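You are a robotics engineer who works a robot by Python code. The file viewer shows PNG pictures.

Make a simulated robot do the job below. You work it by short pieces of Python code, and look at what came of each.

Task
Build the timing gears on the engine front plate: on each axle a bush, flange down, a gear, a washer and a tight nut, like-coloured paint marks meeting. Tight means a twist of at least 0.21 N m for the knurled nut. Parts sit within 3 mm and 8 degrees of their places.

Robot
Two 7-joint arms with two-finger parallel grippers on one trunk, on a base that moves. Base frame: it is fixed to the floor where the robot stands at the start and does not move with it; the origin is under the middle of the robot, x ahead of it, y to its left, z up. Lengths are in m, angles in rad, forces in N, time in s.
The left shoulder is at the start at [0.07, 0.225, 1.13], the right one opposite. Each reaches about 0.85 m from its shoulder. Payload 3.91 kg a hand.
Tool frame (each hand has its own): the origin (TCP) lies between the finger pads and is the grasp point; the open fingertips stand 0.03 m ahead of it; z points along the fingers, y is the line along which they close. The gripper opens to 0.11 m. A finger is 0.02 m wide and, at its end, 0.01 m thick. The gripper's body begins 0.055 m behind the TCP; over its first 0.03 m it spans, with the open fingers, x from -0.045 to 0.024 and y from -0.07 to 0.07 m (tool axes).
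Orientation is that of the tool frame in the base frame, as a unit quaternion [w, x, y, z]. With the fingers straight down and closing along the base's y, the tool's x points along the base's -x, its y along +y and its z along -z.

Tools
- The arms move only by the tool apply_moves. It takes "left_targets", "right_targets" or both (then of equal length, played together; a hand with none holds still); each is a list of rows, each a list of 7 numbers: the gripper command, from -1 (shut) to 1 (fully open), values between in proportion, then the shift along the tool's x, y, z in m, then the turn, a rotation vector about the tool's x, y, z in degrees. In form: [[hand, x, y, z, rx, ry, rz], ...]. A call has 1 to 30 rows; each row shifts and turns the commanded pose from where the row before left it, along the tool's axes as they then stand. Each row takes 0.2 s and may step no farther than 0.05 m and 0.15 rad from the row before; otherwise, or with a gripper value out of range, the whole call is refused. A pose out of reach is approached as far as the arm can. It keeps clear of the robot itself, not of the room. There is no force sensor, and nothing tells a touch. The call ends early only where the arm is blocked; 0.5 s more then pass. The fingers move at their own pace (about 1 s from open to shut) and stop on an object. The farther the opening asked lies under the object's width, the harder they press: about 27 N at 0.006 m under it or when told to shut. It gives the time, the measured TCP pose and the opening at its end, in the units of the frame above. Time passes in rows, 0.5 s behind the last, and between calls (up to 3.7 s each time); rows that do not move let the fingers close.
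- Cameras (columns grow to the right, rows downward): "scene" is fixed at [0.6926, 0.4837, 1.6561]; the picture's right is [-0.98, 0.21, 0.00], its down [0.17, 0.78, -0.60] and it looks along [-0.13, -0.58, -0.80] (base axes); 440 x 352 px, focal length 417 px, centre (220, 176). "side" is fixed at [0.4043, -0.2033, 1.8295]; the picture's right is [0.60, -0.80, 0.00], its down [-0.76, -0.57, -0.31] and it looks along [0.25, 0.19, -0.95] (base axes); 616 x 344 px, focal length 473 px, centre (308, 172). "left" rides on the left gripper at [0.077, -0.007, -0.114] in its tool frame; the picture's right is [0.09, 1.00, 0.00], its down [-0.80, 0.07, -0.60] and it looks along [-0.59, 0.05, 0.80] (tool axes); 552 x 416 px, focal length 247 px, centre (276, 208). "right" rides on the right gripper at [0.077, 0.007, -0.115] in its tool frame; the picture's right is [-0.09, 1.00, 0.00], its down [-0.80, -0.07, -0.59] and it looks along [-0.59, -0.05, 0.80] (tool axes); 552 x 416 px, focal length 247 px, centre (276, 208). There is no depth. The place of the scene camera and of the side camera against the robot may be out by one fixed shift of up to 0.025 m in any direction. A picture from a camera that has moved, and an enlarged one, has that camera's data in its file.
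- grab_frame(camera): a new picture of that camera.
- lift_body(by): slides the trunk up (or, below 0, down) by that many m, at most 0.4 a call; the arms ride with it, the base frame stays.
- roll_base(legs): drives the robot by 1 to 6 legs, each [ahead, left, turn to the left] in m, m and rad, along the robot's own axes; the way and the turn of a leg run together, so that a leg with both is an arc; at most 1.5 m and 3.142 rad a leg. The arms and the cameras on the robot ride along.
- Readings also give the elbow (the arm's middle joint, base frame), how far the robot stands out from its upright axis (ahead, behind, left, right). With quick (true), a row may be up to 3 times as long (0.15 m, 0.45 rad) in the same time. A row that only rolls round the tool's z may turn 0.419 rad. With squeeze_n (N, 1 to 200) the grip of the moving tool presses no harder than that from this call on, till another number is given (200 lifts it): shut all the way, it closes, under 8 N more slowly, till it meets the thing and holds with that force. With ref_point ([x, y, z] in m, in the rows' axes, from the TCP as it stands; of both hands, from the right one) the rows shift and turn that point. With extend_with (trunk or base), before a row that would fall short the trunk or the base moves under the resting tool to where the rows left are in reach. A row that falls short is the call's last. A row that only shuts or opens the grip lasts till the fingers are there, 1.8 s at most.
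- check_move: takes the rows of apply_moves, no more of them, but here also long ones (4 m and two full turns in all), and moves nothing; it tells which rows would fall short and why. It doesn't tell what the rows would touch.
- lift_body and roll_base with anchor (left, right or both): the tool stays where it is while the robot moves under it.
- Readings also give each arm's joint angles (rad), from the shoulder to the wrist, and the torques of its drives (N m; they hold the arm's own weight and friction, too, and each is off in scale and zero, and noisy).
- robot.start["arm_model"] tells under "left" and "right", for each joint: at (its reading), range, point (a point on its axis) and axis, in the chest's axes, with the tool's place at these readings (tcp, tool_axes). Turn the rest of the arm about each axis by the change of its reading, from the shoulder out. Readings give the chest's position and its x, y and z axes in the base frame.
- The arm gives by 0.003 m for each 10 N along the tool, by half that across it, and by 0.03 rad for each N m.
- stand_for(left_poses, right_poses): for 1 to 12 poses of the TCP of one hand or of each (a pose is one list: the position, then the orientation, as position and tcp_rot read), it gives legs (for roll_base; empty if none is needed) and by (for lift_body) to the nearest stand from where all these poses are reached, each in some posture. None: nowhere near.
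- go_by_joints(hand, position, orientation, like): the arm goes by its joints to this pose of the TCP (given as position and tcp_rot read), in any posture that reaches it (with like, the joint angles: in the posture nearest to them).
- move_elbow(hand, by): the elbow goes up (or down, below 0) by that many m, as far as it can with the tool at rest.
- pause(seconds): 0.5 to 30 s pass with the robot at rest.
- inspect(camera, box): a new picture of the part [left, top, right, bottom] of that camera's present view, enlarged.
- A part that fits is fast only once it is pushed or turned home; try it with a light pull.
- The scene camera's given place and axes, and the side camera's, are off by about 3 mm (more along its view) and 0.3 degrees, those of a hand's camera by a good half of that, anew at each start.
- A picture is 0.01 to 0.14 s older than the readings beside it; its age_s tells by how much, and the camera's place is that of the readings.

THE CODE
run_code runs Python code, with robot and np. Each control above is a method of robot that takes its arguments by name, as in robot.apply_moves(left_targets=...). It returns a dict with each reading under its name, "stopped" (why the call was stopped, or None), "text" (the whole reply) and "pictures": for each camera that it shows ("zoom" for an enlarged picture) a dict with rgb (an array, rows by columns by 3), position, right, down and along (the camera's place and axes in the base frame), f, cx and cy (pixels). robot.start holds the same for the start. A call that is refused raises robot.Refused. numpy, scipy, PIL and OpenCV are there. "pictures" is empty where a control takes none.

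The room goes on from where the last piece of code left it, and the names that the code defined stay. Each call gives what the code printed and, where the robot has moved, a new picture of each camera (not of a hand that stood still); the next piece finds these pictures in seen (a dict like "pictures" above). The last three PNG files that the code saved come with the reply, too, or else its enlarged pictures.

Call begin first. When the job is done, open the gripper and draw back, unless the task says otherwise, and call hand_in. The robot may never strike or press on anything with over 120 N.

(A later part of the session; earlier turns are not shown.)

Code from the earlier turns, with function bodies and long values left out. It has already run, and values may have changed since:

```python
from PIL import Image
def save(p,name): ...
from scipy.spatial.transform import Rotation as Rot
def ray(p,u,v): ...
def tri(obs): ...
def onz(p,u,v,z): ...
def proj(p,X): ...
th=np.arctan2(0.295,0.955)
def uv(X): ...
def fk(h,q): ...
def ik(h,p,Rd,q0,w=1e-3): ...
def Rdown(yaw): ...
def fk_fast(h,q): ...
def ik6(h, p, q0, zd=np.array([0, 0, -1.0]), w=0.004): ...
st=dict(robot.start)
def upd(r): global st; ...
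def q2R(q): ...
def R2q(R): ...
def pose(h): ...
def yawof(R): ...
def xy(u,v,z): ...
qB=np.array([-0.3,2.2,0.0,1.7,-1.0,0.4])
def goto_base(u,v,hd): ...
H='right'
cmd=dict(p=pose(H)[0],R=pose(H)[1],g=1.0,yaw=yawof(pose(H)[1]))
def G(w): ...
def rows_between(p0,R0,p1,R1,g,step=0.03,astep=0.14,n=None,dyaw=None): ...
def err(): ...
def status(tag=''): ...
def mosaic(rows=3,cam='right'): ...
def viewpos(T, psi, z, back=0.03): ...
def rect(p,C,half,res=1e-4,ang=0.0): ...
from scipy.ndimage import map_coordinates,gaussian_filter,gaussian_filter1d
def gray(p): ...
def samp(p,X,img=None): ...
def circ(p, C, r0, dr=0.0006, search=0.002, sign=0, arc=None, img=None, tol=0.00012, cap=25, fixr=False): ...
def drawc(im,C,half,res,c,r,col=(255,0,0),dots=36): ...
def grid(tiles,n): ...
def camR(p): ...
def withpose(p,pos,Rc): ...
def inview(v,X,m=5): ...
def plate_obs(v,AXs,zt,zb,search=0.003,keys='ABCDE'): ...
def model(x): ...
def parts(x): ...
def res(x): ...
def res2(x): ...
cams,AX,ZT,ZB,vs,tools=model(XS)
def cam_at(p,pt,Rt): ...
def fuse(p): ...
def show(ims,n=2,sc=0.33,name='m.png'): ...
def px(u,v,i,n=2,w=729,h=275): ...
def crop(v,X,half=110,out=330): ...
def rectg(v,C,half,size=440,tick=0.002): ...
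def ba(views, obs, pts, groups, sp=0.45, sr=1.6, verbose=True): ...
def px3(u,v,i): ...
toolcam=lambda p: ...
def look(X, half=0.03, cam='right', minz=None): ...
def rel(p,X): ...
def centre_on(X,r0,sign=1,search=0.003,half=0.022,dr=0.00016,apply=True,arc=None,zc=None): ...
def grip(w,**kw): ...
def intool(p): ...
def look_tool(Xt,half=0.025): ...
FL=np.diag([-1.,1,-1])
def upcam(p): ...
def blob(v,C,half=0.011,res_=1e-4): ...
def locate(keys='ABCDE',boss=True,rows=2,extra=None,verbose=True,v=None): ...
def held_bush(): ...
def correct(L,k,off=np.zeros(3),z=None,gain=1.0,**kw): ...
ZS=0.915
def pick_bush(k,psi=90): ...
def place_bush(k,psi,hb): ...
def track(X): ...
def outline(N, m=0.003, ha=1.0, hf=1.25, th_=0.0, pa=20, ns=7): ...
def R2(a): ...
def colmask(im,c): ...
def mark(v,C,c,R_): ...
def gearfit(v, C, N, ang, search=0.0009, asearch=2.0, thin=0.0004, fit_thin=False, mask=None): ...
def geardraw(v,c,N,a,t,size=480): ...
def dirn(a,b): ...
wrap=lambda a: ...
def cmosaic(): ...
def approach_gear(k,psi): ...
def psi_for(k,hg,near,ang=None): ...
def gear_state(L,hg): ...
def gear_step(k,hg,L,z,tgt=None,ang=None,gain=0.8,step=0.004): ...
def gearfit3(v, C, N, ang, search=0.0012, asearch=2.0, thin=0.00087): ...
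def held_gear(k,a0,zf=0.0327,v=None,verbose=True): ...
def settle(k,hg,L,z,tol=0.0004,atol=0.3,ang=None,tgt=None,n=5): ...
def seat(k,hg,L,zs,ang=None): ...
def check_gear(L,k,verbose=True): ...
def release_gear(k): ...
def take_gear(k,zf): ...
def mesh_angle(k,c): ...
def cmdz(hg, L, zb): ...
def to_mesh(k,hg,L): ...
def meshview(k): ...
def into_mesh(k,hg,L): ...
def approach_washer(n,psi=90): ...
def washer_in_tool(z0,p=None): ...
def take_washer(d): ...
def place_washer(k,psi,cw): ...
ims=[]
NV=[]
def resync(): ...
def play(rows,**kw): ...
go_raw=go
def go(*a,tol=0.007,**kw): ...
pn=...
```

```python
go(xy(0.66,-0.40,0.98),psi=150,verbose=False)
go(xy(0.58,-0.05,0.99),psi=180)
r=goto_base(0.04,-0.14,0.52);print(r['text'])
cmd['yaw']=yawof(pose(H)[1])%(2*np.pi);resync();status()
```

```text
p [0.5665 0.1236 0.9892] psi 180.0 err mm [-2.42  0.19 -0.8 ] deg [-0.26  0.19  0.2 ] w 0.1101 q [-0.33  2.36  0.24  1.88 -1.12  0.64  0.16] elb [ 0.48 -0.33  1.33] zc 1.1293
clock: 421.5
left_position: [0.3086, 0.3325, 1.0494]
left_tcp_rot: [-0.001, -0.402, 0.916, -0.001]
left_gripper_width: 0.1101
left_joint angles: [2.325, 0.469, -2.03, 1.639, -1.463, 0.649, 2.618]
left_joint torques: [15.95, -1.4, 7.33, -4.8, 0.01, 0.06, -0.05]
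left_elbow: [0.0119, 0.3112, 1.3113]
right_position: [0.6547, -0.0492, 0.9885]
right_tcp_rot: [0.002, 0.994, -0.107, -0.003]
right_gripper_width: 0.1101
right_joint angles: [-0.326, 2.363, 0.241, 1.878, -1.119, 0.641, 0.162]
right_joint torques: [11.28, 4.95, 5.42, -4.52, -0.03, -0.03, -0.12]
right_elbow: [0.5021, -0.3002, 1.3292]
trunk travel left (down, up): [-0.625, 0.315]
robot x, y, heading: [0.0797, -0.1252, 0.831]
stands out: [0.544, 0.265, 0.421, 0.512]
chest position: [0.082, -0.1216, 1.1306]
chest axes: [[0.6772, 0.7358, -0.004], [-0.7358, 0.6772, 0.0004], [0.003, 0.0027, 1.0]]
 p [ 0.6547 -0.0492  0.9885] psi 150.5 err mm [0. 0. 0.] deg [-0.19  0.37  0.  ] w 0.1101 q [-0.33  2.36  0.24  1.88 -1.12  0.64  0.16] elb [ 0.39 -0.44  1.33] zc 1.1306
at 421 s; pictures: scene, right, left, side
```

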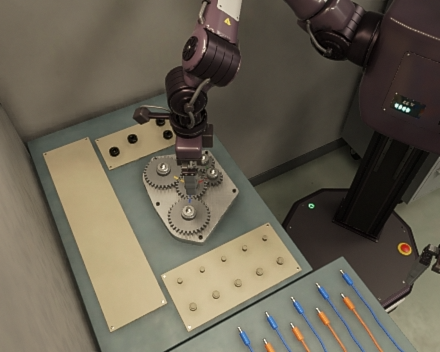

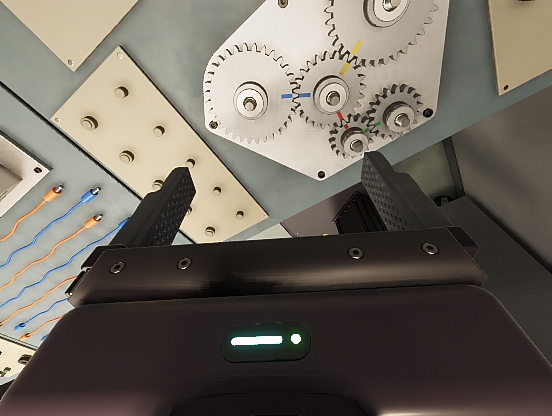

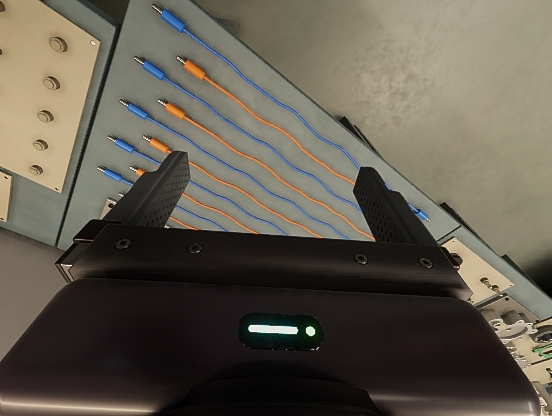

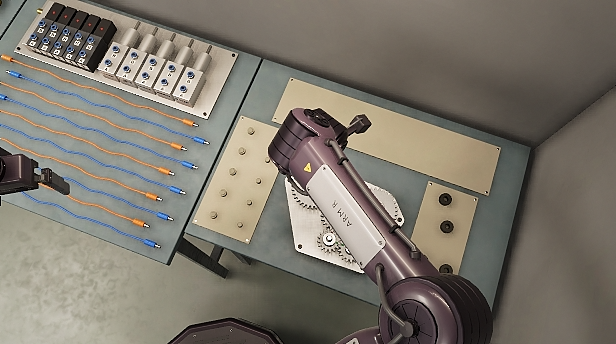

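```python
Es=[];PV=[]
go(xy(0.59,-0.29,0.94),verbose=False)
for psi in (150,240,100,30):
    go(viewpos(xy(0.585,-0.31,0),psi,0.92,0.02),psi=psi,verbose=False)
    L=locate(boss=False);PV.append(L);pt,Rt=L['tool'];Es.append(np.r_[pt-cmd['p'],Rot.from_matrix(Rt@cmd['R'].T).as_rotvec()])
Em=np.mean(Es,0);print(Em[:3]*1e3,np.degrees(Em[3:]))
cmd['p']=cmd['p']+Em[:3];cmd['R']=Rot.from_rotvec(Em[3:]).as_matrix()@cmd['R'];cmd['yaw']+=Em[5]
go(xy(0.60,-0.36,0.92),psi=100)
# washer tops, from the four views
for kx in 'ABCDE':
    o=[]
    for L in PV:
        X=np.r_[AX[kx],0.8362]
        if inview(L,X,60):
            f=circ(L,X,0.0133,dr=0.0002,search=0.0015,sign=-1)
            if f and f[2]>0.6:o.append((L,*proj(L,f[0])))
    if len(o)>1:
        X,e=tri(o);print(kx,np.round((X[:2]-AX[kx])*1e3,2),round(X[2],4),np.round(np.array(e)*1e3,2))
```

```text
locate ['b4', 'At', 'Dt'] max res 0.4 tool-cmd mm [-0.32 -0.92  1.26] deg [-0.18  0.12  0.08] sd [0.26 0.19 0.12 1.65 2.75 1.05]
locate ['b3', 'Ct', 'Dt'] max res 0.7 tool-cmd mm [-0.78 -1.67  1.06] deg [-0.36  0.32  0.26] sd [0.14 0.25 0.37 3.04 2.27 1.52]
locate ['b1', 'b3', 'Bt', 'Ct', 'Dt'] max res 0.3 tool-cmd mm [-1.23 -1.93  0.55] deg [-0.24  0.1  -0.09] sd [0.11 0.13 0.1  1.55 1.1  0.5 ]
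locate ['b1', 'b3', 'Bt', 'Ct', 'Dt', 'Et'] max res 0.6 tool-cmd mm [-0.98 -2.31  0.03] deg [-0.11 -0.08  0.5 ] sd [0.09 0.11 0.1  1.33 0.96 0.45]
[-0.8271 -1.7093  0.7266] [-0.2205  0.1135  0.1878]
 p [ 0.6798 -0.1666  0.9186] psi 100.0 err mm [ 0.28  0.28 -1.4 ] deg [0.37 0.17 0.06] w 0.1101 q [-0.04  2.13 -0.22  1.94 -1.11  0.44  0.77] elb [ 0.36 -0.51  1.28] zc 1.131
B [ 0.06 -0.43] 0.8369 [0.09 0.09]
C [0.03 0.25] 0.8368 [0.01 0.01 0.02 0.01]
D [0.  0.2] 0.8368 [0.05 0.01 0.03 0.02]
E [0.2  0.31] 0.8369 [0.04 0.04]
at 435 s; pictures: scene, right, side, 2070_zoom.png, 2071_zoom.png, 2072_zoom.png
```

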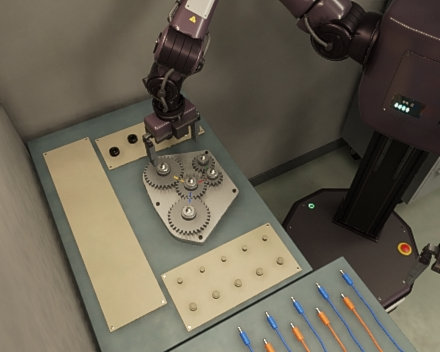

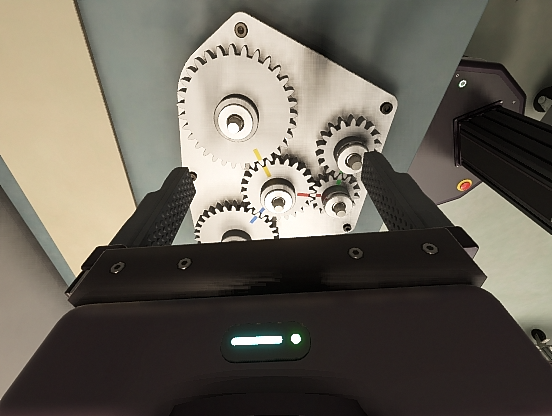

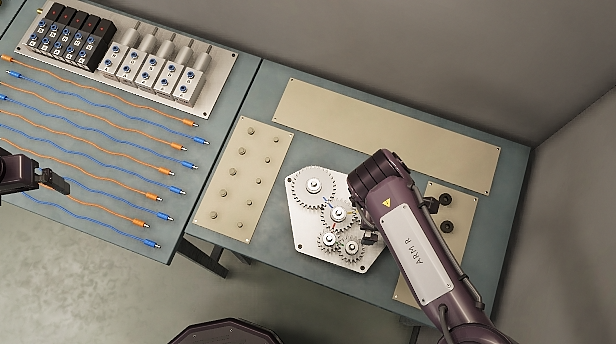

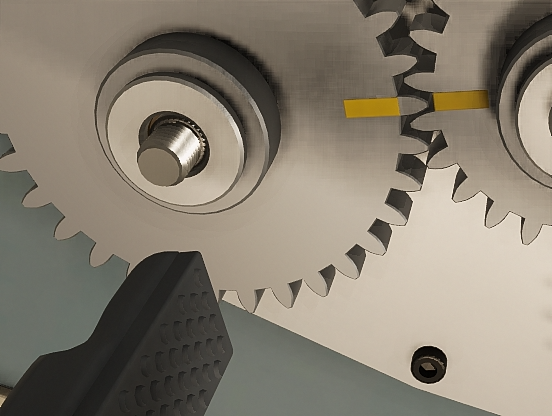

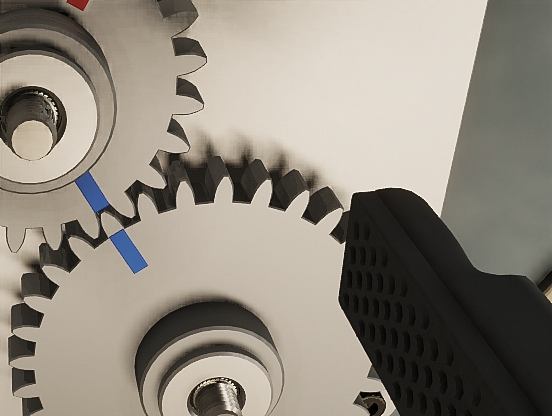

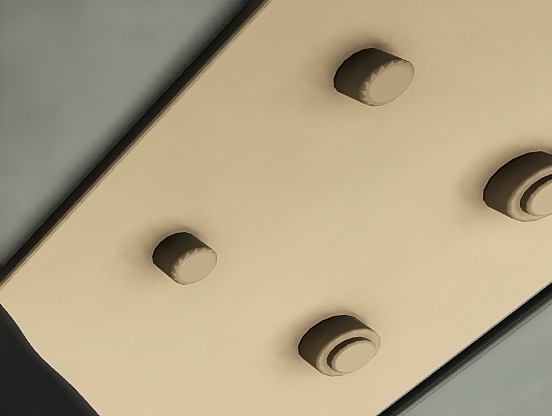

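```python
NV=[]
for (u,v_,z,psi) in [(0.64,-0.50,0.91,190),(0.67,-0.55,0.90,270),(0.54,-0.55,0.90,270),(0.52,-0.50,0.91,190),(0.58,-0.51,0.91,10)]:
    if psi==10: go(xy(0.58,-0.45,0.91),psi=100,verbose=False)
    go(xy(u,v_,z),psi=psi); NV.append(fuse(mosaic(2)))
show(NV)
```

```text
p [ 0.7578 -0.2884  0.91  ] psi 190.0 err mm [-1.26  0.44  0.  ] deg [ 0.11  0.03 -0.09] w 0.1101 q [-0.16  2.32 -0.63  1.66 -0.67  0.67 -1.  ] elb [ 0.37 -0.47  1.32] zc 1.1307
 p [ 0.8021 -0.3273  0.8998] psi 270.0 err mm [-0.38  0.46 -0.2 ] deg [ 0.11  0.34 -0.17] w 0.1101 q [-0.46  2.41 -0.78  1.46 -0.16  0.84 -2.17] elb [ 0.41 -0.43  1.32] zc 1.1307
 p [ 0.678  -0.3649  0.9005] psi 270.0 err mm [-0.27  1.22  0.5 ] deg [ 0.09 -0.07 -0.33] w 0.1101 q [ 0.1   2.45 -1.03  1.92 -0.51  0.58 -2.46] elb [ 0.31 -0.49  1.35] zc 1.1297
 p [ 0.6429 -0.3233  0.9111] psi 190.0 err mm [-1.51  0.95  1.1 ] deg [ 0.39  0.33 -0.34] w 0.1101 q [ 0.43  2.37 -0.96  2.06 -0.9   0.46 -1.1 ] elb [ 0.26 -0.53  1.32] zc 1.1301
 p [ 0.7034 -0.3153  0.9085] psi 10.0 err mm [-1.28  0.8  -1.5 ] deg [0.08 0.14 0.02] w 0.1101 q [ 0.49  2.1  -0.82  1.79 -1.2   0.39  1.89] elb [ 0.3  -0.56  1.26] zc 1.1298
at 450 s; pictures: scene, right, side, m.png
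```

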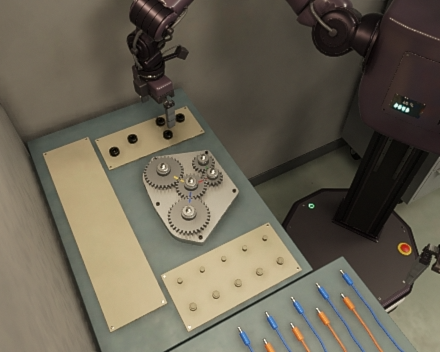

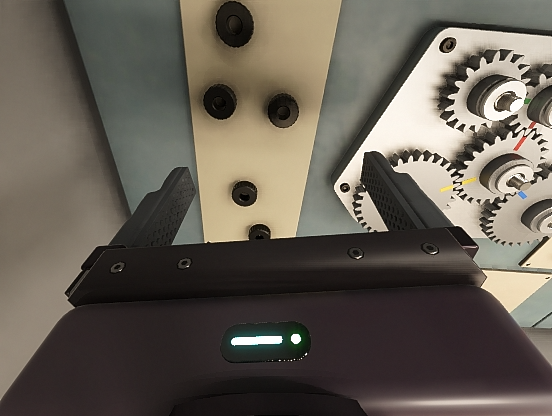

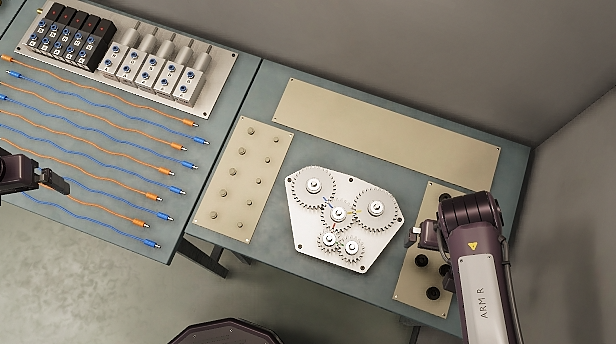

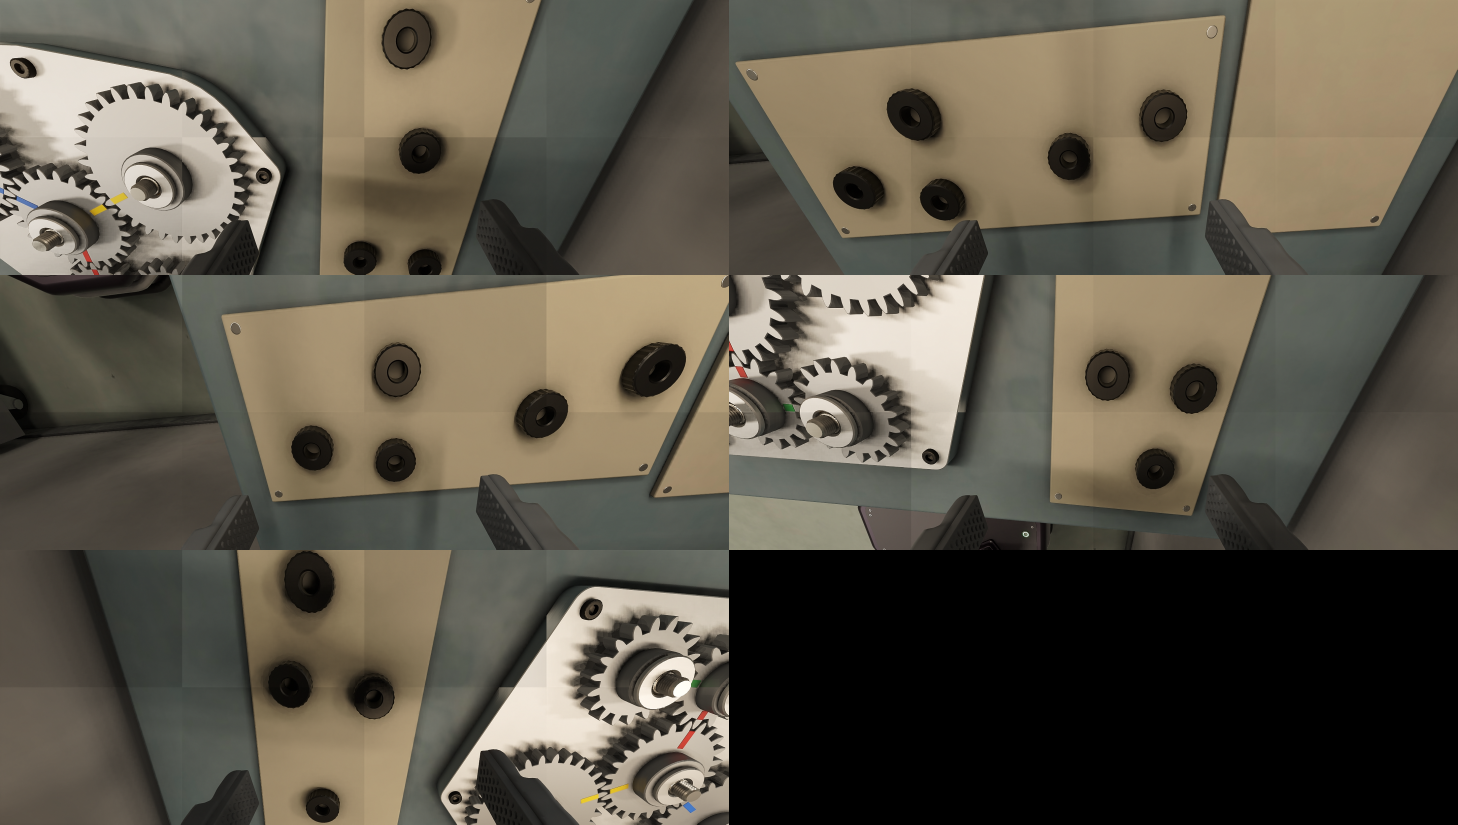

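```python
nt={1:[(0,406,39),(1,1165,117),(2,659,371)],2:[(0,421,152),(1,1069,159),(2,545,415),(4,323,808)],3:[(0,360,260),(1,912,116),(2,397,372),(3,1108,376),(4,374,698)],4:[(1,940,201),(2,395,463),(3,1195,390),(4,290,686)],5:[(1,854,190),(2,311,451),(3,1156,470),(4,309,582)]}
NU={}
for n,o in nt.items():
    X,e=tri([(NV[i],*px(u,v_,i)) for i,u,v_ in o]);NU[n]=X;print(n,X,np.round(np.array(e)*1e3,1))
def bright(im,g=0.5): return (255*(np.asarray(im)/255.)**g).astype(np.uint8)
Image.fromarray(bright(grid([rectg(NV[0],np.r_[NU[1][:2],0.80],0.018),rectg(NV[2],np.r_[NU[3][:2],0.80],0.018),rectg(NV[2],np.r_[NU[1][:2],0.80],0.018),crop(NV[2],NU[1],120,440),crop(NV[1],NU[3],110,440),crop(NV[4],NU[5],110,440)],3))).save('m.png')
```

```text
1 [ 0.837  -0.2829  0.7985] [0.4 0.3 0.4]
2 [ 0.7848 -0.3198  0.7973] [0.2 0.3 0.7 0.6]
3 [ 0.6872 -0.3152  0.7966] [0.8 0.9 0.6 1.3 0.2]
4 [ 0.7005 -0.3694  0.7976] [1.5 0.4 1.3 0.2]
5 [ 0.6431 -0.3729  0.7974] [1.4 0.3 1.2 0.3]
at 450 s; pictures: m.png
```

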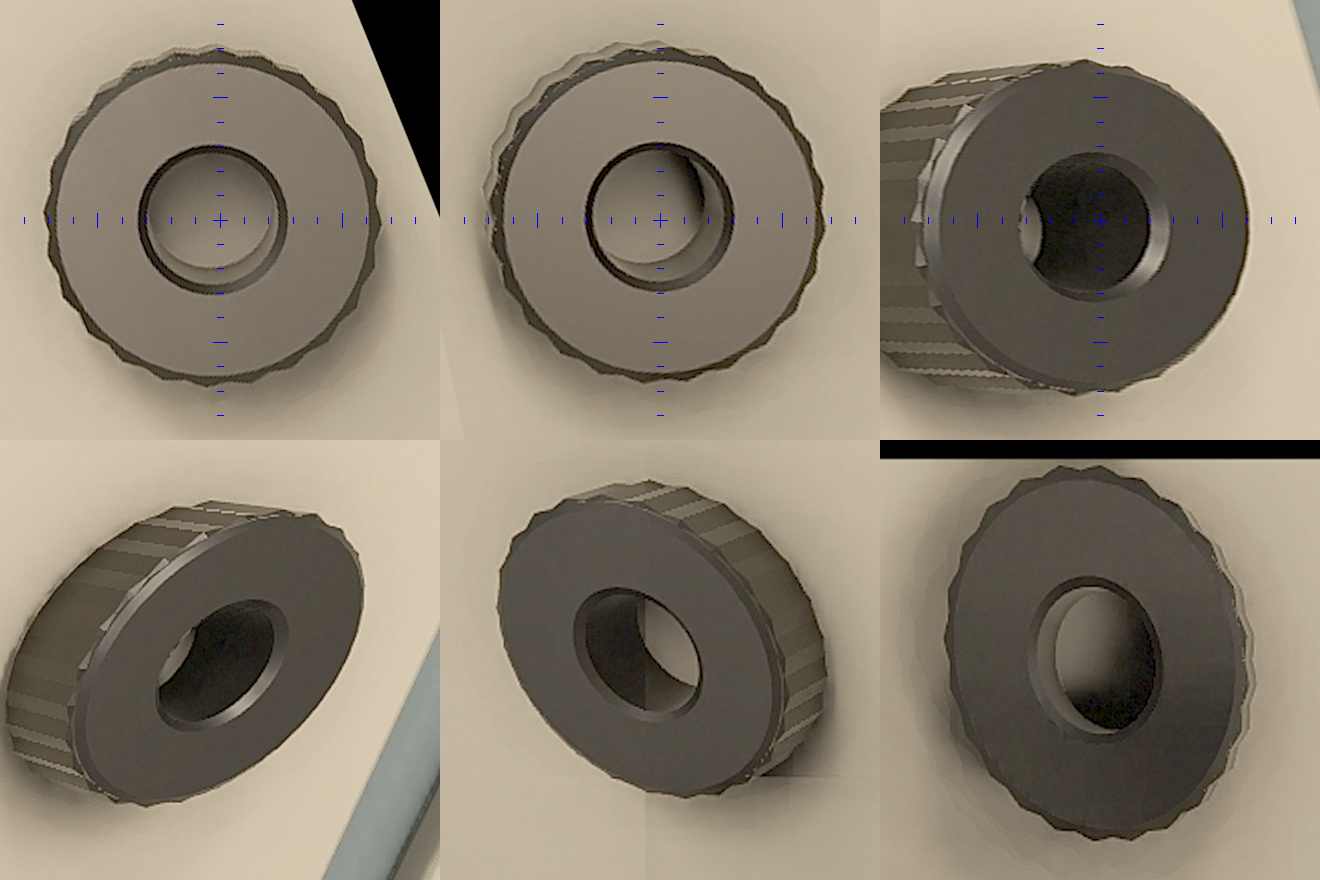

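```python
def gam(p):
    return gaussian_filter(400*(np.asarray(p['rgb']).astype(np.float32).mean(2)/255.)**0.5,0.8)
obs=[];pts={n:np.r_[NU[n][:2],0.798] for n in NU};groups={n:'n' for n in NU}
for i,v in enumerate(NV):
    G_=gam(v)
    for n,X in pts.items():
        if not inview(v,X,40): continue
        f=circ(v,X,0.0061,dr=0.00016,search=0.002,sign=0,img=G_)
        if f and f[2]>0.6 and abs(f[1]-0.0061)<0.00015: obs.append((i,n,proj(v,f[0])));print(i,n,round(f[1]*1e3,2),round(f[2],2),end=' | ')
print()
NP,ncs=ba(NV,obs,pts,groups,sp=0.7)
def approach_nut(n,psi=120):
    b=NP[n]
    go(np.r_[cmd['p'][:2],0.91],verbose=False)
    go(np.r_[b[:2],0.91],psi=psi,w=0.044,verbose=False)
    go(np.r_[b[:2],0.84],verbose=False)
    p=look(b,0.022);f=circ(p,b,0.0061,dr=0.00016,search=0.004,sign=0,img=gam(p))
    d=f[0]-p['tool'][0];d[2]=0
    print('seen',np.round(f[0]*1e3,2),'r %.3f q %.2f'%(f[1]*1e3,f[2]),'in tool',np.round(rel(p,f[0])*1e3,2))
    return p,f,d
p,f,d=approach_nut(3,psi=150);status()
Image.fromarray(bright(drawc(rectg(p,f[0],0.018),f[0],0.018,0.036/440,f[0],f[1]))).save('z1.png')
```

```text
0 1 6.21 1.0 | 0 2 6.2 0.95 | 1 1 6.22 0.97 | 1 2 6.22 0.97 | 1 3 6.2 0.83 | 1 4 6.17 0.73 | 1 5 6.17 0.9 | 2 1 6.19 0.89 | 2 2 6.2 0.83 | 2 3 6.19 1.0 | 2 4 6.2 0.97 | 2 5 6.21 0.95 | 3 3 6.2 1.0 | 3 4 6.23 0.95 | 3 5 6.23 0.93 | 4 2 6.18 0.82 | 4 4 6.22 0.87 | 4 5 6.21 0.97 | 
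1 [ 836.67 -283.69  800.1 ] 3
2 [ 784.53 -319.97  800.1 ] 4
3 [ 686.98 -314.89  800.1 ] 3
4 [ 700.54 -369.    800.1 ] 4
5 [ 643.32 -372.25  800.1 ] 4
z sd {'n': np.float64(0.98)} rms px 0.10536802626153717
seen [ 687.23 -314.5   800.1 ] r 6.154 q 0.97 in tool [ 0.67 -0.92 40.08]
 p [ 0.6871 -0.3152  0.8403] psi 150.0 err mm [ 0.12 -0.31  0.3 ] deg [-0.09  0.24 -0.02] w 0.0444 q [ 0.12  2.2  -0.88  1.89 -0.71  0.39 -0.35] elb [ 0.34 -0.52  1.29] zc 1.1299
at 456 s; pictures: scene, right, side, z1.png
```

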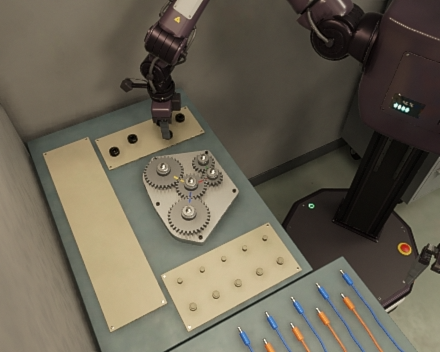

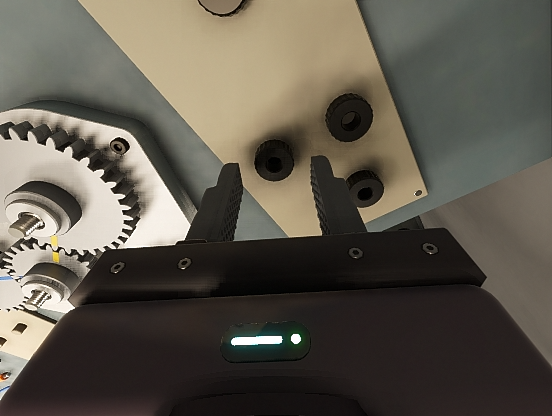

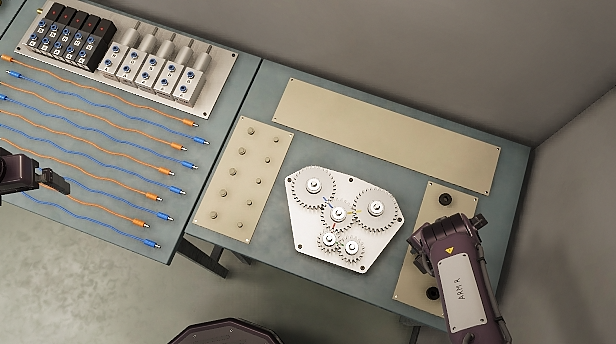

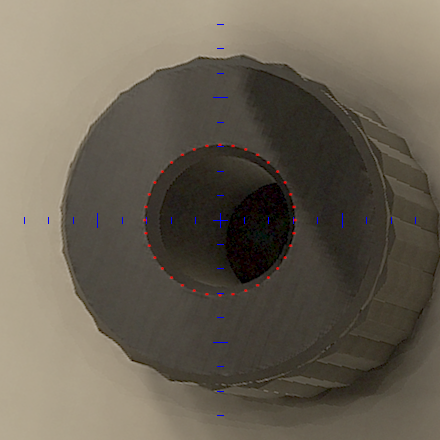

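```python
for v,X in [(ncs[2],NP[1]),(ncs[1],NP[3]),(ncs[1],NP[5]),(ncs[2],NP[2]),(p,f[0])]:
    dd=v['position'][:2]-X[:2];a=np.arctan2(dd[1],dd[0])+np.linspace(-0.5,0.5,41)
    zs=np.arange(0.781,0.8005,0.0001);Pp=np.stack([X[0]+0.0135*np.cos(a),X[1]+0.0135*np.sin(a)],-1)
    prof=np.array([np.nanmean(samp(v,np.c_[Pp,np.full(41,z)])) for z in zs]);g=np.abs(np.gradient(gaussian_filter1d(prof,2)))
    print([(float(round(zs[j]*1e3,1)),float(round(g[j],1))) for j in range(1,len(g)-1) if g[j]>g[j-1] and g[j]>=g[j+1] and g[j]>1.0])
def nut_in_tool(z0,p=None,verbose=True):
    p=look_tool([0,0,z0+0.003],0.02) if p is None else p;u_=upcam(p)
    f=circ(u_,[0,0,-z0],0.00618,dr=0.00016,search=0.003,sign=0,img=gam(p))
    if verbose: print('  nut in tool',np.round(FL@f[0]*1e3,2),'r %.3f q %.2f'%(f[1]*1e3,f[2]))
    return FL@f[0],f[2],p
go(np.r_[(cmd['p']+d)[:2],0.8195],step=0.006)
c,q,p=nut_in_tool(0.0195);Image.fromarray(bright(p['rgb'])).save('z1.png')
```

```text
[(786.8, 4.699999809265137), (787.9, 6.0), (798.3, 2.5999999046325684), (799.0, 1.600000023841858), (799.5, 2.299999952316284)]
[(788.0, 5.199999809265137), (798.2, 1.0)]
[(786.4, 1.7000000476837158), (787.8, 5.800000190734863)]
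[(786.4, 1.5), (788.0, 6.300000190734863)]
[]
 p [ 0.6857 -0.3141  0.819 ] psi 150.0 err mm [-2.05  0.08 -0.5 ] deg [-0.09  0.24 -0.02] w 0.0444 q [ 0.09  2.14 -0.88  1.87 -0.7   0.35 -0.35] elb [ 0.34 -0.53  1.28] zc 1.1299
  nut in tool [ 0.67  1.15 19.5 ] r 6.146 q 0.92
at 457 s; pictures: scene, right, side, z1.png
```

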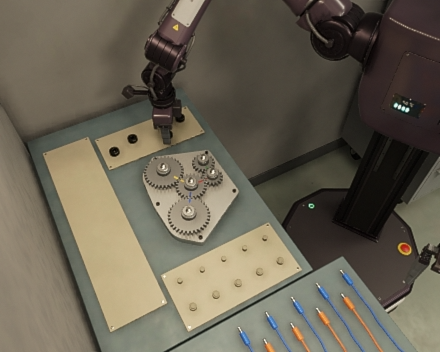

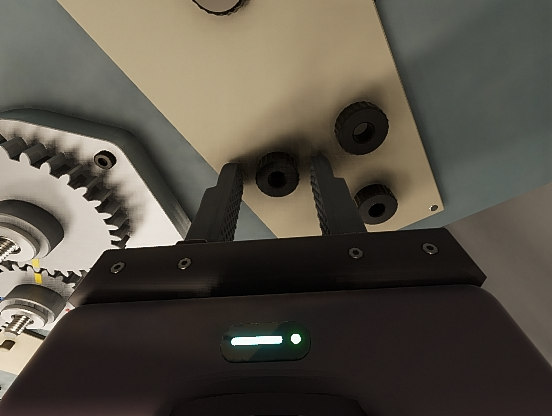

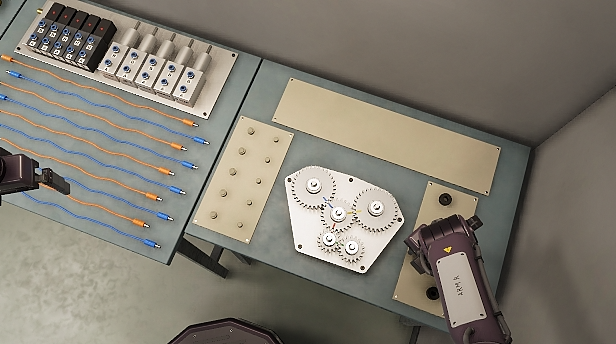

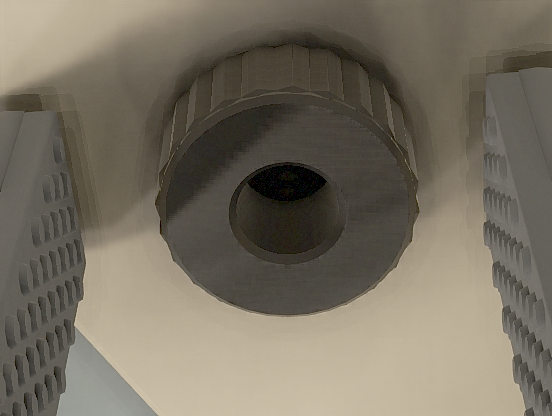

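```python
print(grip(0.014))
go(cmd['p']+[0,0,0.015],step=0.005,verbose=False)
go(np.r_[cmd['p'][:2],0.905],verbose=False)
go(np.r_[AX['C'],0.905],psi=200,verbose=False)
go(np.r_[AX['C'],0.889],psi=320,astep=0.2)
c,q,p=nut_in_tool(0.0203)
u_=upcam(p);G_=gam(p)
for r0 in (0.0127,0.0135):
    print(circ(u_,FL@c,r0,dr=0.0003,search=0.0006,sign=0,img=G_))
Image.fromarray(bright(p['rgb'])).save('z1.png')
L=locate(boss=False);print(st['text'])
```

```text
0.0252
 p [ 0.6525 -0.1115  0.8887] psi 320.0 err mm [-1.36 -0.45 -0.3 ] deg [-0.07  0.25  0.24] w 0.0252 q [-0.32  2.38 -0.14  2.02 -0.74  0.46 -2.75] elb [ 0.39 -0.44  1.33] zc 1.1299
  nut in tool [-0.1   0.01 20.3 ] r 5.977 q 0.65
(array([-0.    , -0.    , -0.0203]), np.float64(0.012832837009309617), 0.6416666666666667)
(array([-0.0007,  0.0001, -0.0203]), np.float64(0.013392460545673343), 0.625)
locate ['b4', 'At', 'Dt', 'Et'] max res 0.4 tool-cmd mm [-1.28  0.02 -0.69] deg [-0.09  0.15 -0.08] sd [0.08 0.07 0.08 1.08 1.68 0.48]
clock: 464.1
left_position: [0.3107, 0.3309, 1.0492]
left_tcp_rot: [-0.001, -0.402, 0.916, 0.0]
left_gripper_width: 0.1101
left_joint angles: [2.327, 0.469, -2.03, 1.637, -1.463, 0.651, 2.616]
left_joint torques: [16.37, -1.45, 6.71, -4.65, -0.02, 0.08, -0.05]
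left_elbow: [0.0137, 0.3129, 1.3123]
right_position: [0.6525, -0.1115, 0.8887]
right_tcp_rot: [-0.002, 0.196, 0.981, -0.001]
right_gripper_width: 0.0252
right_joint angles: [-0.318, 2.379, -0.14, 2.023, -0.74, 0.459, -2.754]
right_joint torques: [10.52, 6.77, 4.74, -3.71, 0.04, 0.23, -0.14]
right_elbow: [0.5038, -0.3047, 1.3272]
right joints allow a turn about the tool's z of: [5.934, -0.349]
trunk travel left (down, up): [-0.625, 0.315]
robot x, y, heading: [0.0797, -0.1252, 0.831]
stands out: [0.544, 0.265, 0.42, 0.51]
chest position: [0.0829, -0.1233, 1.1299]
chest axes: [[0.6771, 0.7359, -0.0038], [-0.7359, 0.6771, 0.0011], [0.0034, 0.0021, 1.0]]
at 464 s; pictures: scene, right, side, z1.png
```

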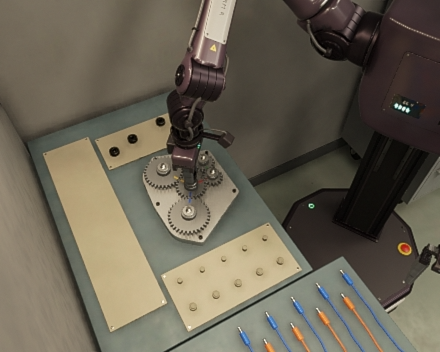

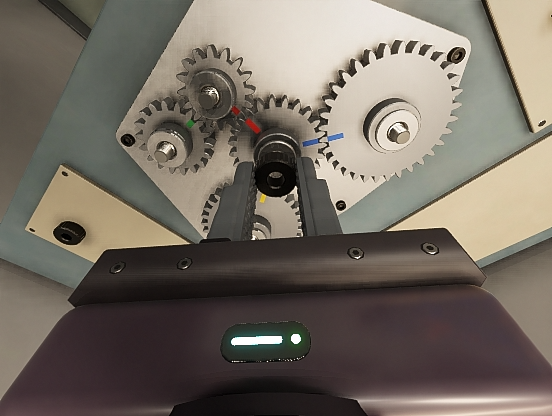

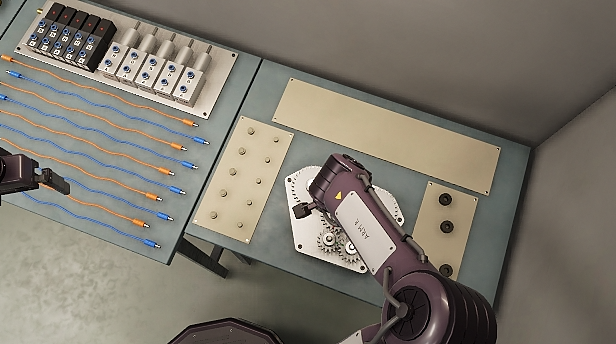

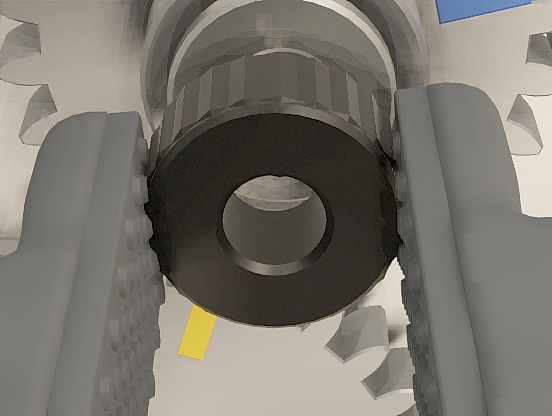

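```python
offn=np.array([0,0,0.0333])
def nstate(L,k,off=None,tag=''):
    off=offn if off is None else off
    pt,Rt=L['tool'];b=pt+Rt@off
    print(tag,'bottom %.2f'%(b[2]*1e3),'off',np.round((b[:2]-AX[k])*1e3,2),'z-cmd %.2f'%((pt[2]-cmd['p'][2])*1e3),'yaw-cmd %.2f'%wrap(np.degrees(yawof(Rt)-cmd['yaw'])),'t7',st['right_joint torques'][6],'q7',st['right_joint angles'][6],'w',st['right_gripper_width'])
    return b
def nut_align(k,L,zb=0.8505,tol=0.0004,n=5):
    for i in range(n):
        b=nstate(L,k);e=AX[k]-b[:2]
        if np.linalg.norm(e)<tol and abs(b[2]-zb)<0.001: break
        go(np.r_[cmd['p'][:2]+0.7*e,cmd['p'][2]+zb-b[2]],step=0.004,verbose=False);L=locate(boss=False,verbose=False)
    return L
L=nut_align('C',L)
b=nstate(L,'C');zc=cmd['p'][2]-b[2]
for zb in (0.8475,0.846,0.8445,0.843,0.8415):
    e=AX['C']-b[:2]
    go(np.r_[cmd['p'][:2]+0.3*e,zc+zb],verbose=False);L=locate(boss=False,verbose=False);b=nstate(L,'C',tag='%.1f'%(zb*1e3))
    if b[2]-zb>0.0018: break
c,q,p=nut_in_tool(0.0203);Image.fromarray(bright(p['rgb'])).save('z1.png')
```

```text
bottom 855.01 off [-1.37 -0.03] z-cmd -0.69 yaw-cmd -0.08 t7 -0.14 q7 -2.754 w 0.0252
 bottom 850.88 off [ 0.22 -0.66] z-cmd -0.31 yaw-cmd -0.03 t7 -0.12 q7 -2.752 w 0.0252
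 bottom 850.42 off [-0.21  0.55] z-cmd -0.39 yaw-cmd -0.01 t7 -0.07 q7 -2.751 w 0.0252
 bottom 850.32 off [-0.04  0.57] z-cmd -0.58 yaw-cmd -0.01 t7 -0.15 q7 -2.751 w 0.0252
 bottom 850.71 off [ 0.39 -0.  ] z-cmd -0.37 yaw-cmd -0.03 t7 -0.16 q7 -2.752 w 0.0252
 bottom 850.71 off [ 0.39 -0.  ] z-cmd -0.37 yaw-cmd -0.03 t7 -0.16 q7 -2.752 w 0.0252
847.5 bottom 847.48 off [ 0.3  -0.66] z-cmd -0.39 yaw-cmd -0.05 t7 -0.05 q7 -2.751 w 0.0252
846.0 bottom 846.12 off [ 0.15 -0.66] z-cmd -0.25 yaw-cmd -0.03 t7 -0.1 q7 -2.752 w 0.0252
844.5 bottom 844.83 off [-0.39  0.25] z-cmd -0.03 yaw-cmd -0.01 t7 -0.13 q7 -2.749 w 0.0252
843.0 bottom 843.51 off [-0.16 -0.29] z-cmd 0.14 yaw-cmd -0.03 t7 -0.06 q7 -2.751 w 0.0252
841.5 bottom 842.81 off [ 0.08 -0.06] z-cmd 0.94 yaw-cmd -0.03 t7 -0.13 q7 -2.751 w 0.0256
  nut in tool [ 0.03  0.09 20.3 ] r 5.978 q 0.62
at 469 s; pictures: scene, right, side, z1.png
```

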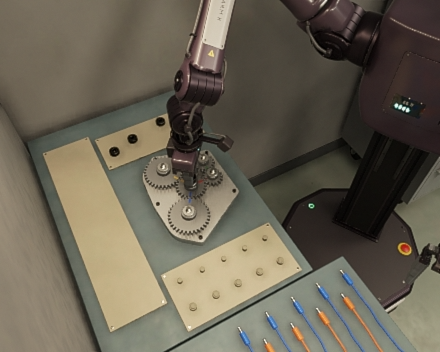

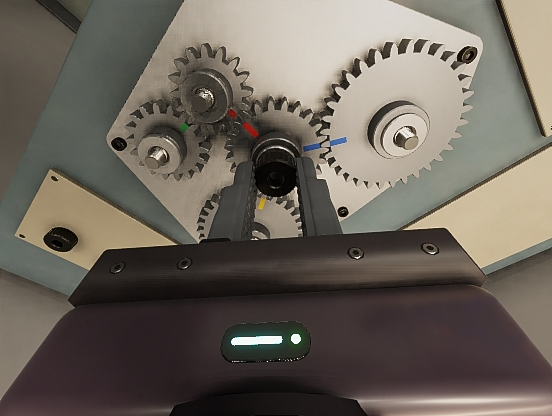

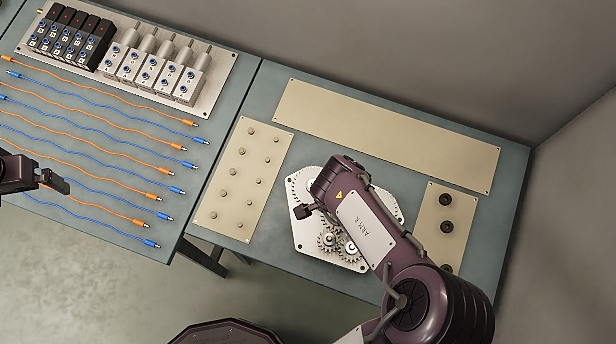

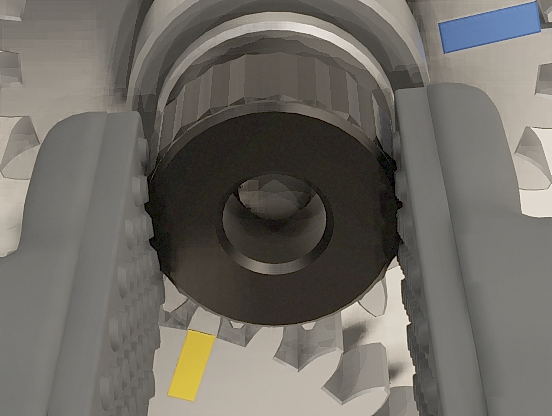

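```python
def psi_now(): return np.degrees(cmd['yaw']-th)
def turn(k,dpsi,dz=0.0,e=None,astep=0.2):
    go(cmd['p']+np.r_[np.zeros(2) if e is None else e,dz],psi=psi_now()+dpsi,astep=astep if (dz==0 and e is None) else 0.14999,verbose=False)
    L=locate(boss=False,verbose=False);return L,nstate(L,k,tag='psi %.0f'%psi_now())
for i in range(4):
    L,b=turn('C',-78,dz=-0.0003)
    if abs(wrap(np.degrees(yawof(L['tool'][1])-cmd['yaw'])))>1.2: break
c,q,p=nut_in_tool(0.0203);Image.fromarray(bright(p['rgb'])).save('z1.png');status()
```

```text
psi 242 bottom 842.42 off [ 0.07 -0.13] z-cmd 0.86 yaw-cmd 0.36 t7 -0.12 q7 -1.489 w 0.0256
psi 164 bottom 842.14 off [-0.09  0.09] z-cmd 0.87 yaw-cmd 0.09 t7 -0.12 q7 -0.185 w 0.0256
psi 86 bottom 841.81 off [0.03 0.12] z-cmd 0.84 yaw-cmd 0.18 t7 -0.08 q7 1.148 w 0.0256
psi 8 bottom 841.49 off [ 0.12 -0.02] z-cmd 0.82 yaw-cmd 0.13 t7 -0.11 q7 2.513 w 0.0256
  nut in tool [ 0.02  0.1  20.3 ] r 5.975 q 0.64
 p [ 0.6544 -0.1108  0.8737] psi 8.0 err mm [-0.35  0.14 -0.27] deg [-0.14  0.09 -0.34] w 0.0256 q [-0.44  1.95  0.25  1.95 -1.24  0.23  2.51] elb [ 0.41 -0.51  1.22] zc 1.1282
at 478 s; pictures: scene, right, side, z1.png
```

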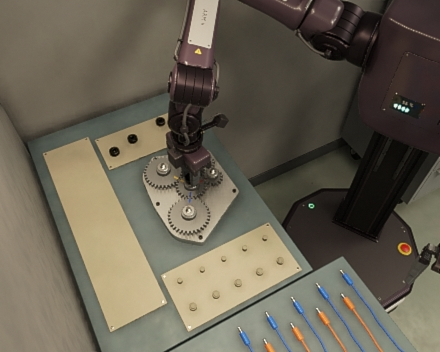

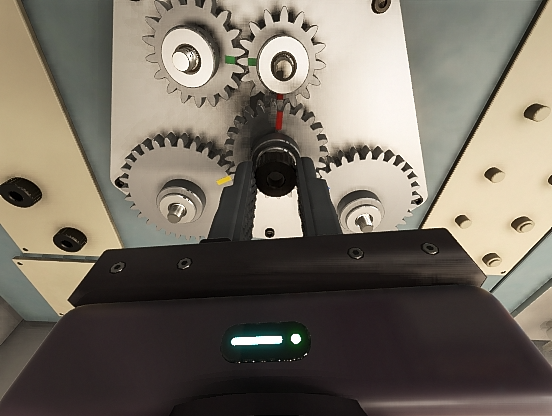

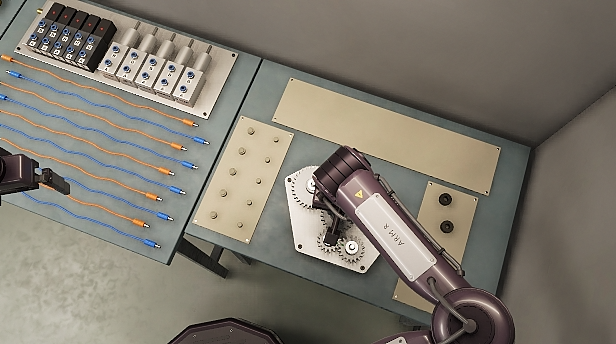

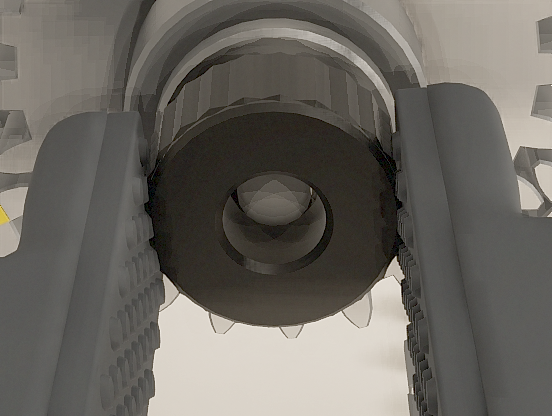

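```python
def regrip(k,nb,psi):
    global offn
    grip(0.038)
    go(psi=psi,astep=0.38,verbose=False);L=locate(boss=False,verbose=False)
    offn=np.array([0,0,0.0333])
    for i in range(4):
        pt,Rt=L['tool'];b=pt+Rt@offn;e=np.r_[AX[k],nb]-b
        if np.linalg.norm(e[:2])<0.0005 and abs(e[2])<0.0007: break
        go(cmd['p']+0.7*e,verbose=False);L=locate(boss=False,verbose=False)
    grip(0.014);L=locate(boss=False,verbose=False)
    offn=np.array([0,0,L['tool'][0][2]-nb])
    return L,nstate(L,k,tag='regrip (%.1f)'%(offn[2]*1e3))
nb=b[2]
for s_ in range(2):
    L,b=regrip('C',nb,322)
    for i in range(3):
        L,b=turn('C',-105,dz=-0.0015*105/360)
    nb=b[2]
c,q,p=nut_in_tool(offn[2]-0.013);Image.fromarray(bright(p['rgb'])).save('z1.png');status()
```

```text
regrip (33.4) bottom 841.49 off [ 0.29 -0.15] z-cmd 1.14 yaw-cmd -0.11 t7 -0.1 q7 -2.77 w 0.0261
psi 217 bottom 840.94 off [-0.22 -0.33] z-cmd 1.03 yaw-cmd 0.33 t7 -0.11 q7 -1.059 w 0.0261
psi 112 bottom 840.64 off [-0.2   0.33] z-cmd 1.17 yaw-cmd 0.26 t7 -0.09 q7 0.693 w 0.0261
psi 7 bottom 840.11 off [0.37 0.08] z-cmd 1.08 yaw-cmd -0.17 t7 -0.08 q7 2.527 w 0.0261
regrip (33.0) bottom 840.11 off [ 0.71 -0.33] z-cmd 2.15 yaw-cmd -0.51 t7 -0.19 q7 -2.761 w 0.0254
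psi 217 bottom 839.51 off [-0.5  -0.62] z-cmd 1.98 yaw-cmd 0.38 t7 -0.06 q7 -1.065 w 0.0254
psi 112 bottom 839.31 off [-0.45  0.64] z-cmd 2.22 yaw-cmd 0.09 t7 -0.09 q7 0.7 w 0.0254
psi 7 bottom 838.96 off [0.68 0.25] z-cmd 2.31 yaw-cmd 0.19 t7 -0.1 q7 2.515 w 0.0254
  nut in tool [ 0.93  0.07 19.97] r 6.181 q 0.82
 p [ 0.6533 -0.1102  0.8712] psi 7.0 err mm [-1.99  1.2   1.57] deg [ 0.13  0.5  -0.62] w 0.0254 q [-0.48  1.91  0.3   1.94 -1.27  0.21  2.52] elb [ 0.41 -0.51  1.21] zc 1.1318
at 508 s; pictures: scene, side, z1.png
```

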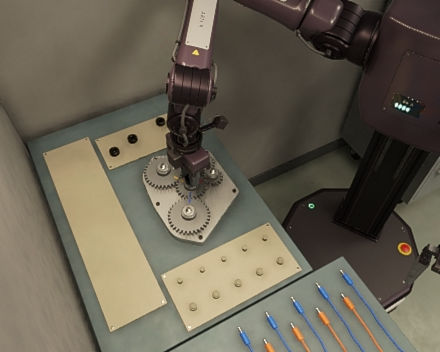

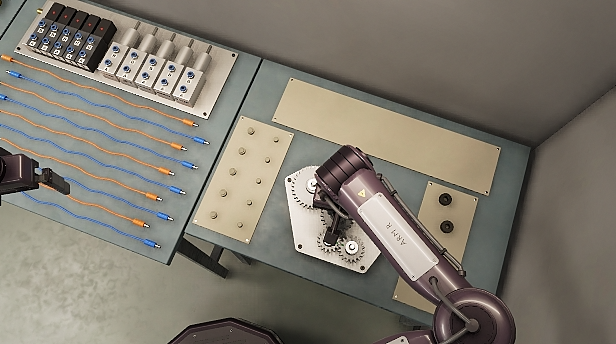

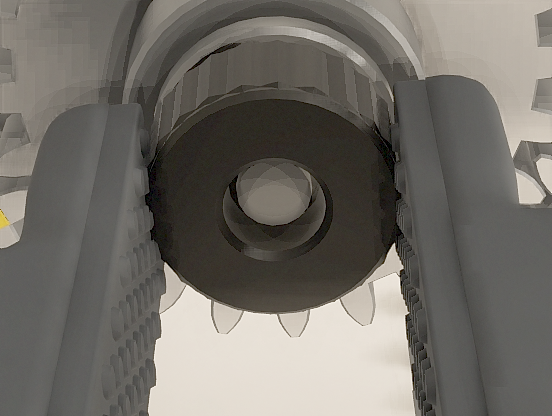

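```python
def t7(n=4):
    v=[st['right_joint torques'][6]]
    for i in range(n-1): upd(robot.pause(seconds=0.5));v.append(st['right_joint torques'][6])
    return float(np.mean(v))
nb=0.83887
L,b=regrip('C',nb,322);print('base',t7(6))
for dpsi in (-90,-75,-50,-50,-50):
    L,b=turn('C',dpsi,dz=0.0015*dpsi/360);nb+=0.0015*dpsi/360
    if abs(st['right_joint torques'][6]+0.11)>0.12: print(t7());break
print(nb)
c,q,p=nut_in_tool(offn[2]-0.013);Image.fromarray(bright(p['rgb'])).save('z1.png');status()
```

```text
regrip (33.8) bottom 838.87 off [ 0.38 -0.19] z-cmd 3.69 yaw-cmd -0.39 t7 -0.1 q7 -2.777 w 0.0258
base -0.11
psi 232 bottom 838.46 off [-0.15 -0.43] z-cmd 3.66 yaw-cmd -0.23 t7 -0.11 q7 -1.312 w 0.0258
psi 157 bottom 838.13 off [-0.43  0.13] z-cmd 3.64 yaw-cmd 0.36 t7 -0.09 q7 -0.065 w 0.0258
psi 107 bottom 838.00 off [-0.21  0.37] z-cmd 3.71 yaw-cmd 0.21 t7 -0.12 q7 0.773 w 0.0258
psi 57 bottom 837.75 off [0.16 0.4 ] z-cmd 3.67 yaw-cmd -0.45 t7 -0.17 q7 1.653 w 0.0258
psi 7 bottom 837.57 off [0.41 0.12] z-cmd 3.70 yaw-cmd 0.32 t7 -0.15 q7 2.513 w 0.0258
0.8375574999999998
  nut in tool [ 0.56  0.06 20.77] r 6.173 q 0.80
 p [ 0.6545 -0.1098  0.8708] psi 7.0 err mm [-0.46  1.32  3.16] deg [ 0.   0.  -0.4] w 0.0258 q [-0.47  1.91  0.29  1.94 -1.27  0.2   2.51] elb [ 0.41 -0.51  1.22] zc 1.1295
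at 525 s; pictures: scene, side, z1.png
```

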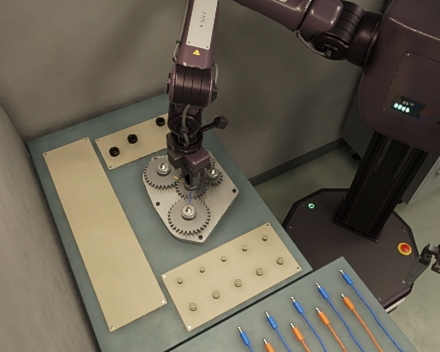

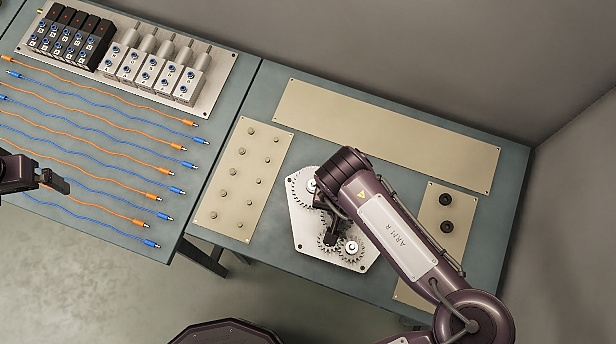

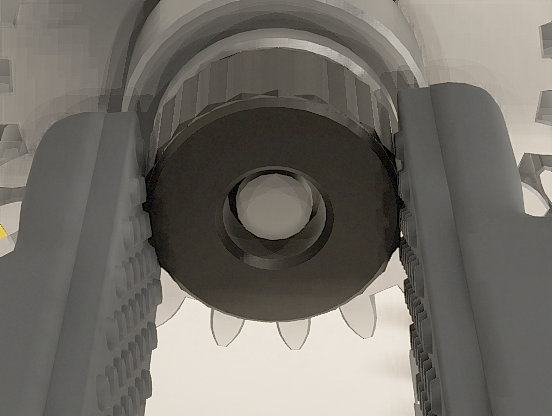

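```python
def regrip(k,nb,psi):
    global offn
    grip(0.038)
    go(psi=psi,astep=0.38,verbose=False,tol=0.01);L=locate(boss=False,verbose=False)
    dd=L['tool'][0]-cmd['p']
    if np.linalg.norm(dd)>0.001: cmd['p']=L['tool'][0].copy();L=locate(boss=False,verbose=False)
    offn=np.array([0,0,0.0333])
    for i in range(4):
        pt,Rt=L['tool'];b=pt+Rt@offn;e=np.r_[AX[k],nb]-b
        if np.linalg.norm(e[:2])<0.0005 and abs(e[2])<0.0007: break
        go(cmd['p']+0.7*e,verbose=False);L=locate(boss=False,verbose=False)
    grip(0.014);L=locate(boss=False,verbose=False)
    offn=np.array([0,0,L['tool'][0][2]-nb])
    return L,nstate(L,k,tag='regrip (%.1f, drift %s)'%(offn[2]*1e3,np.round(dd*1e3,1)))
L,b=regrip('C',nb,300);T0=t7(6);print('base',T0)
tot=0
for i in range(14):
    dpsi=-20
    L,b=turn('C',dpsi,dz=0.0015*dpsi/360);nb+=0.0015*dpsi/360
    if abs(st['right_joint torques'][6]+0.11)>0.12: print('torque',t7()+0.11);break
print(nb)
c,q,p=nut_in_tool(offn[2]-0.013);Image.fromarray(bright(p['rgb'])).save('z1.png');status()
```

```text
regrip (33.3, drift [-1.2 -0.   4.4]) bottom 837.56 off [ 0.18 -0.25] z-cmd -0.40 yaw-cmd -0.46 t7 -0.12 q7 -2.412 w 0.0257
base -0.13833333333333334
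psi 280 bottom 837.56 off [ 0.12 -0.33] z-cmd -0.31 yaw-cmd 0.38 t7 -0.12 q7 -2.094 w 0.0257
psi 260 bottom 837.51 off [ 0.03 -0.32] z-cmd -0.28 yaw-cmd 0.11 t7 -0.07 q7 -1.77 w 0.0257
psi 240 bottom 837.37 off [-0.09 -0.34] z-cmd -0.34 yaw-cmd 0.04 t7 -0.1 q7 -1.44 w 0.0257
psi 220 bottom 837.32 off [-0.19 -0.22] z-cmd -0.31 yaw-cmd 0.04 t7 -0.07 q7 -1.115 w 0.0257
psi 200 bottom 837.28 off [-0.25 -0.1 ] z-cmd -0.27 yaw-cmd -0.55 t7 -0.16 q7 -0.78 w 0.0257
psi 180 bottom 837.28 off [-0.25 -0.02] z-cmd -0.18 yaw-cmd 0.01 t7 -0.11 q7 -0.447 w 0.0256
psi 160 bottom 837.18 off [0.25 0.06] z-cmd -0.20 yaw-cmd 0.05 t7 -0.07 q7 -0.112 w 0.0255
psi 140 bottom 837.22 off [ 0.44 -0.1 ] z-cmd -0.07 yaw-cmd 0.10 t7 -0.02 q7 0.223 w 0.0255
psi 120 bottom 837.16 off [ 0.56 -0.46] z-cmd -0.05 yaw-cmd 1.35 t7 0.08 q7 0.552 w 0.0255
torque 0.0875
0.8368074999999999
  nut in tool [-0.4   0.08 20.26] r 6.131 q 0.83
 p [ 0.6537 -0.1116  0.8705] psi 120.0 err mm [-0.24 -0.48  0.03] deg [-0.02  0.26 -0.24] w 0.0255 q [-0.44  1.96  0.22  1.95 -1.21  0.24  0.56] elb [ 0.41 -0.5   1.23] zc 1.1289
at 543 s; pictures: scene, right, side, z1.png
```

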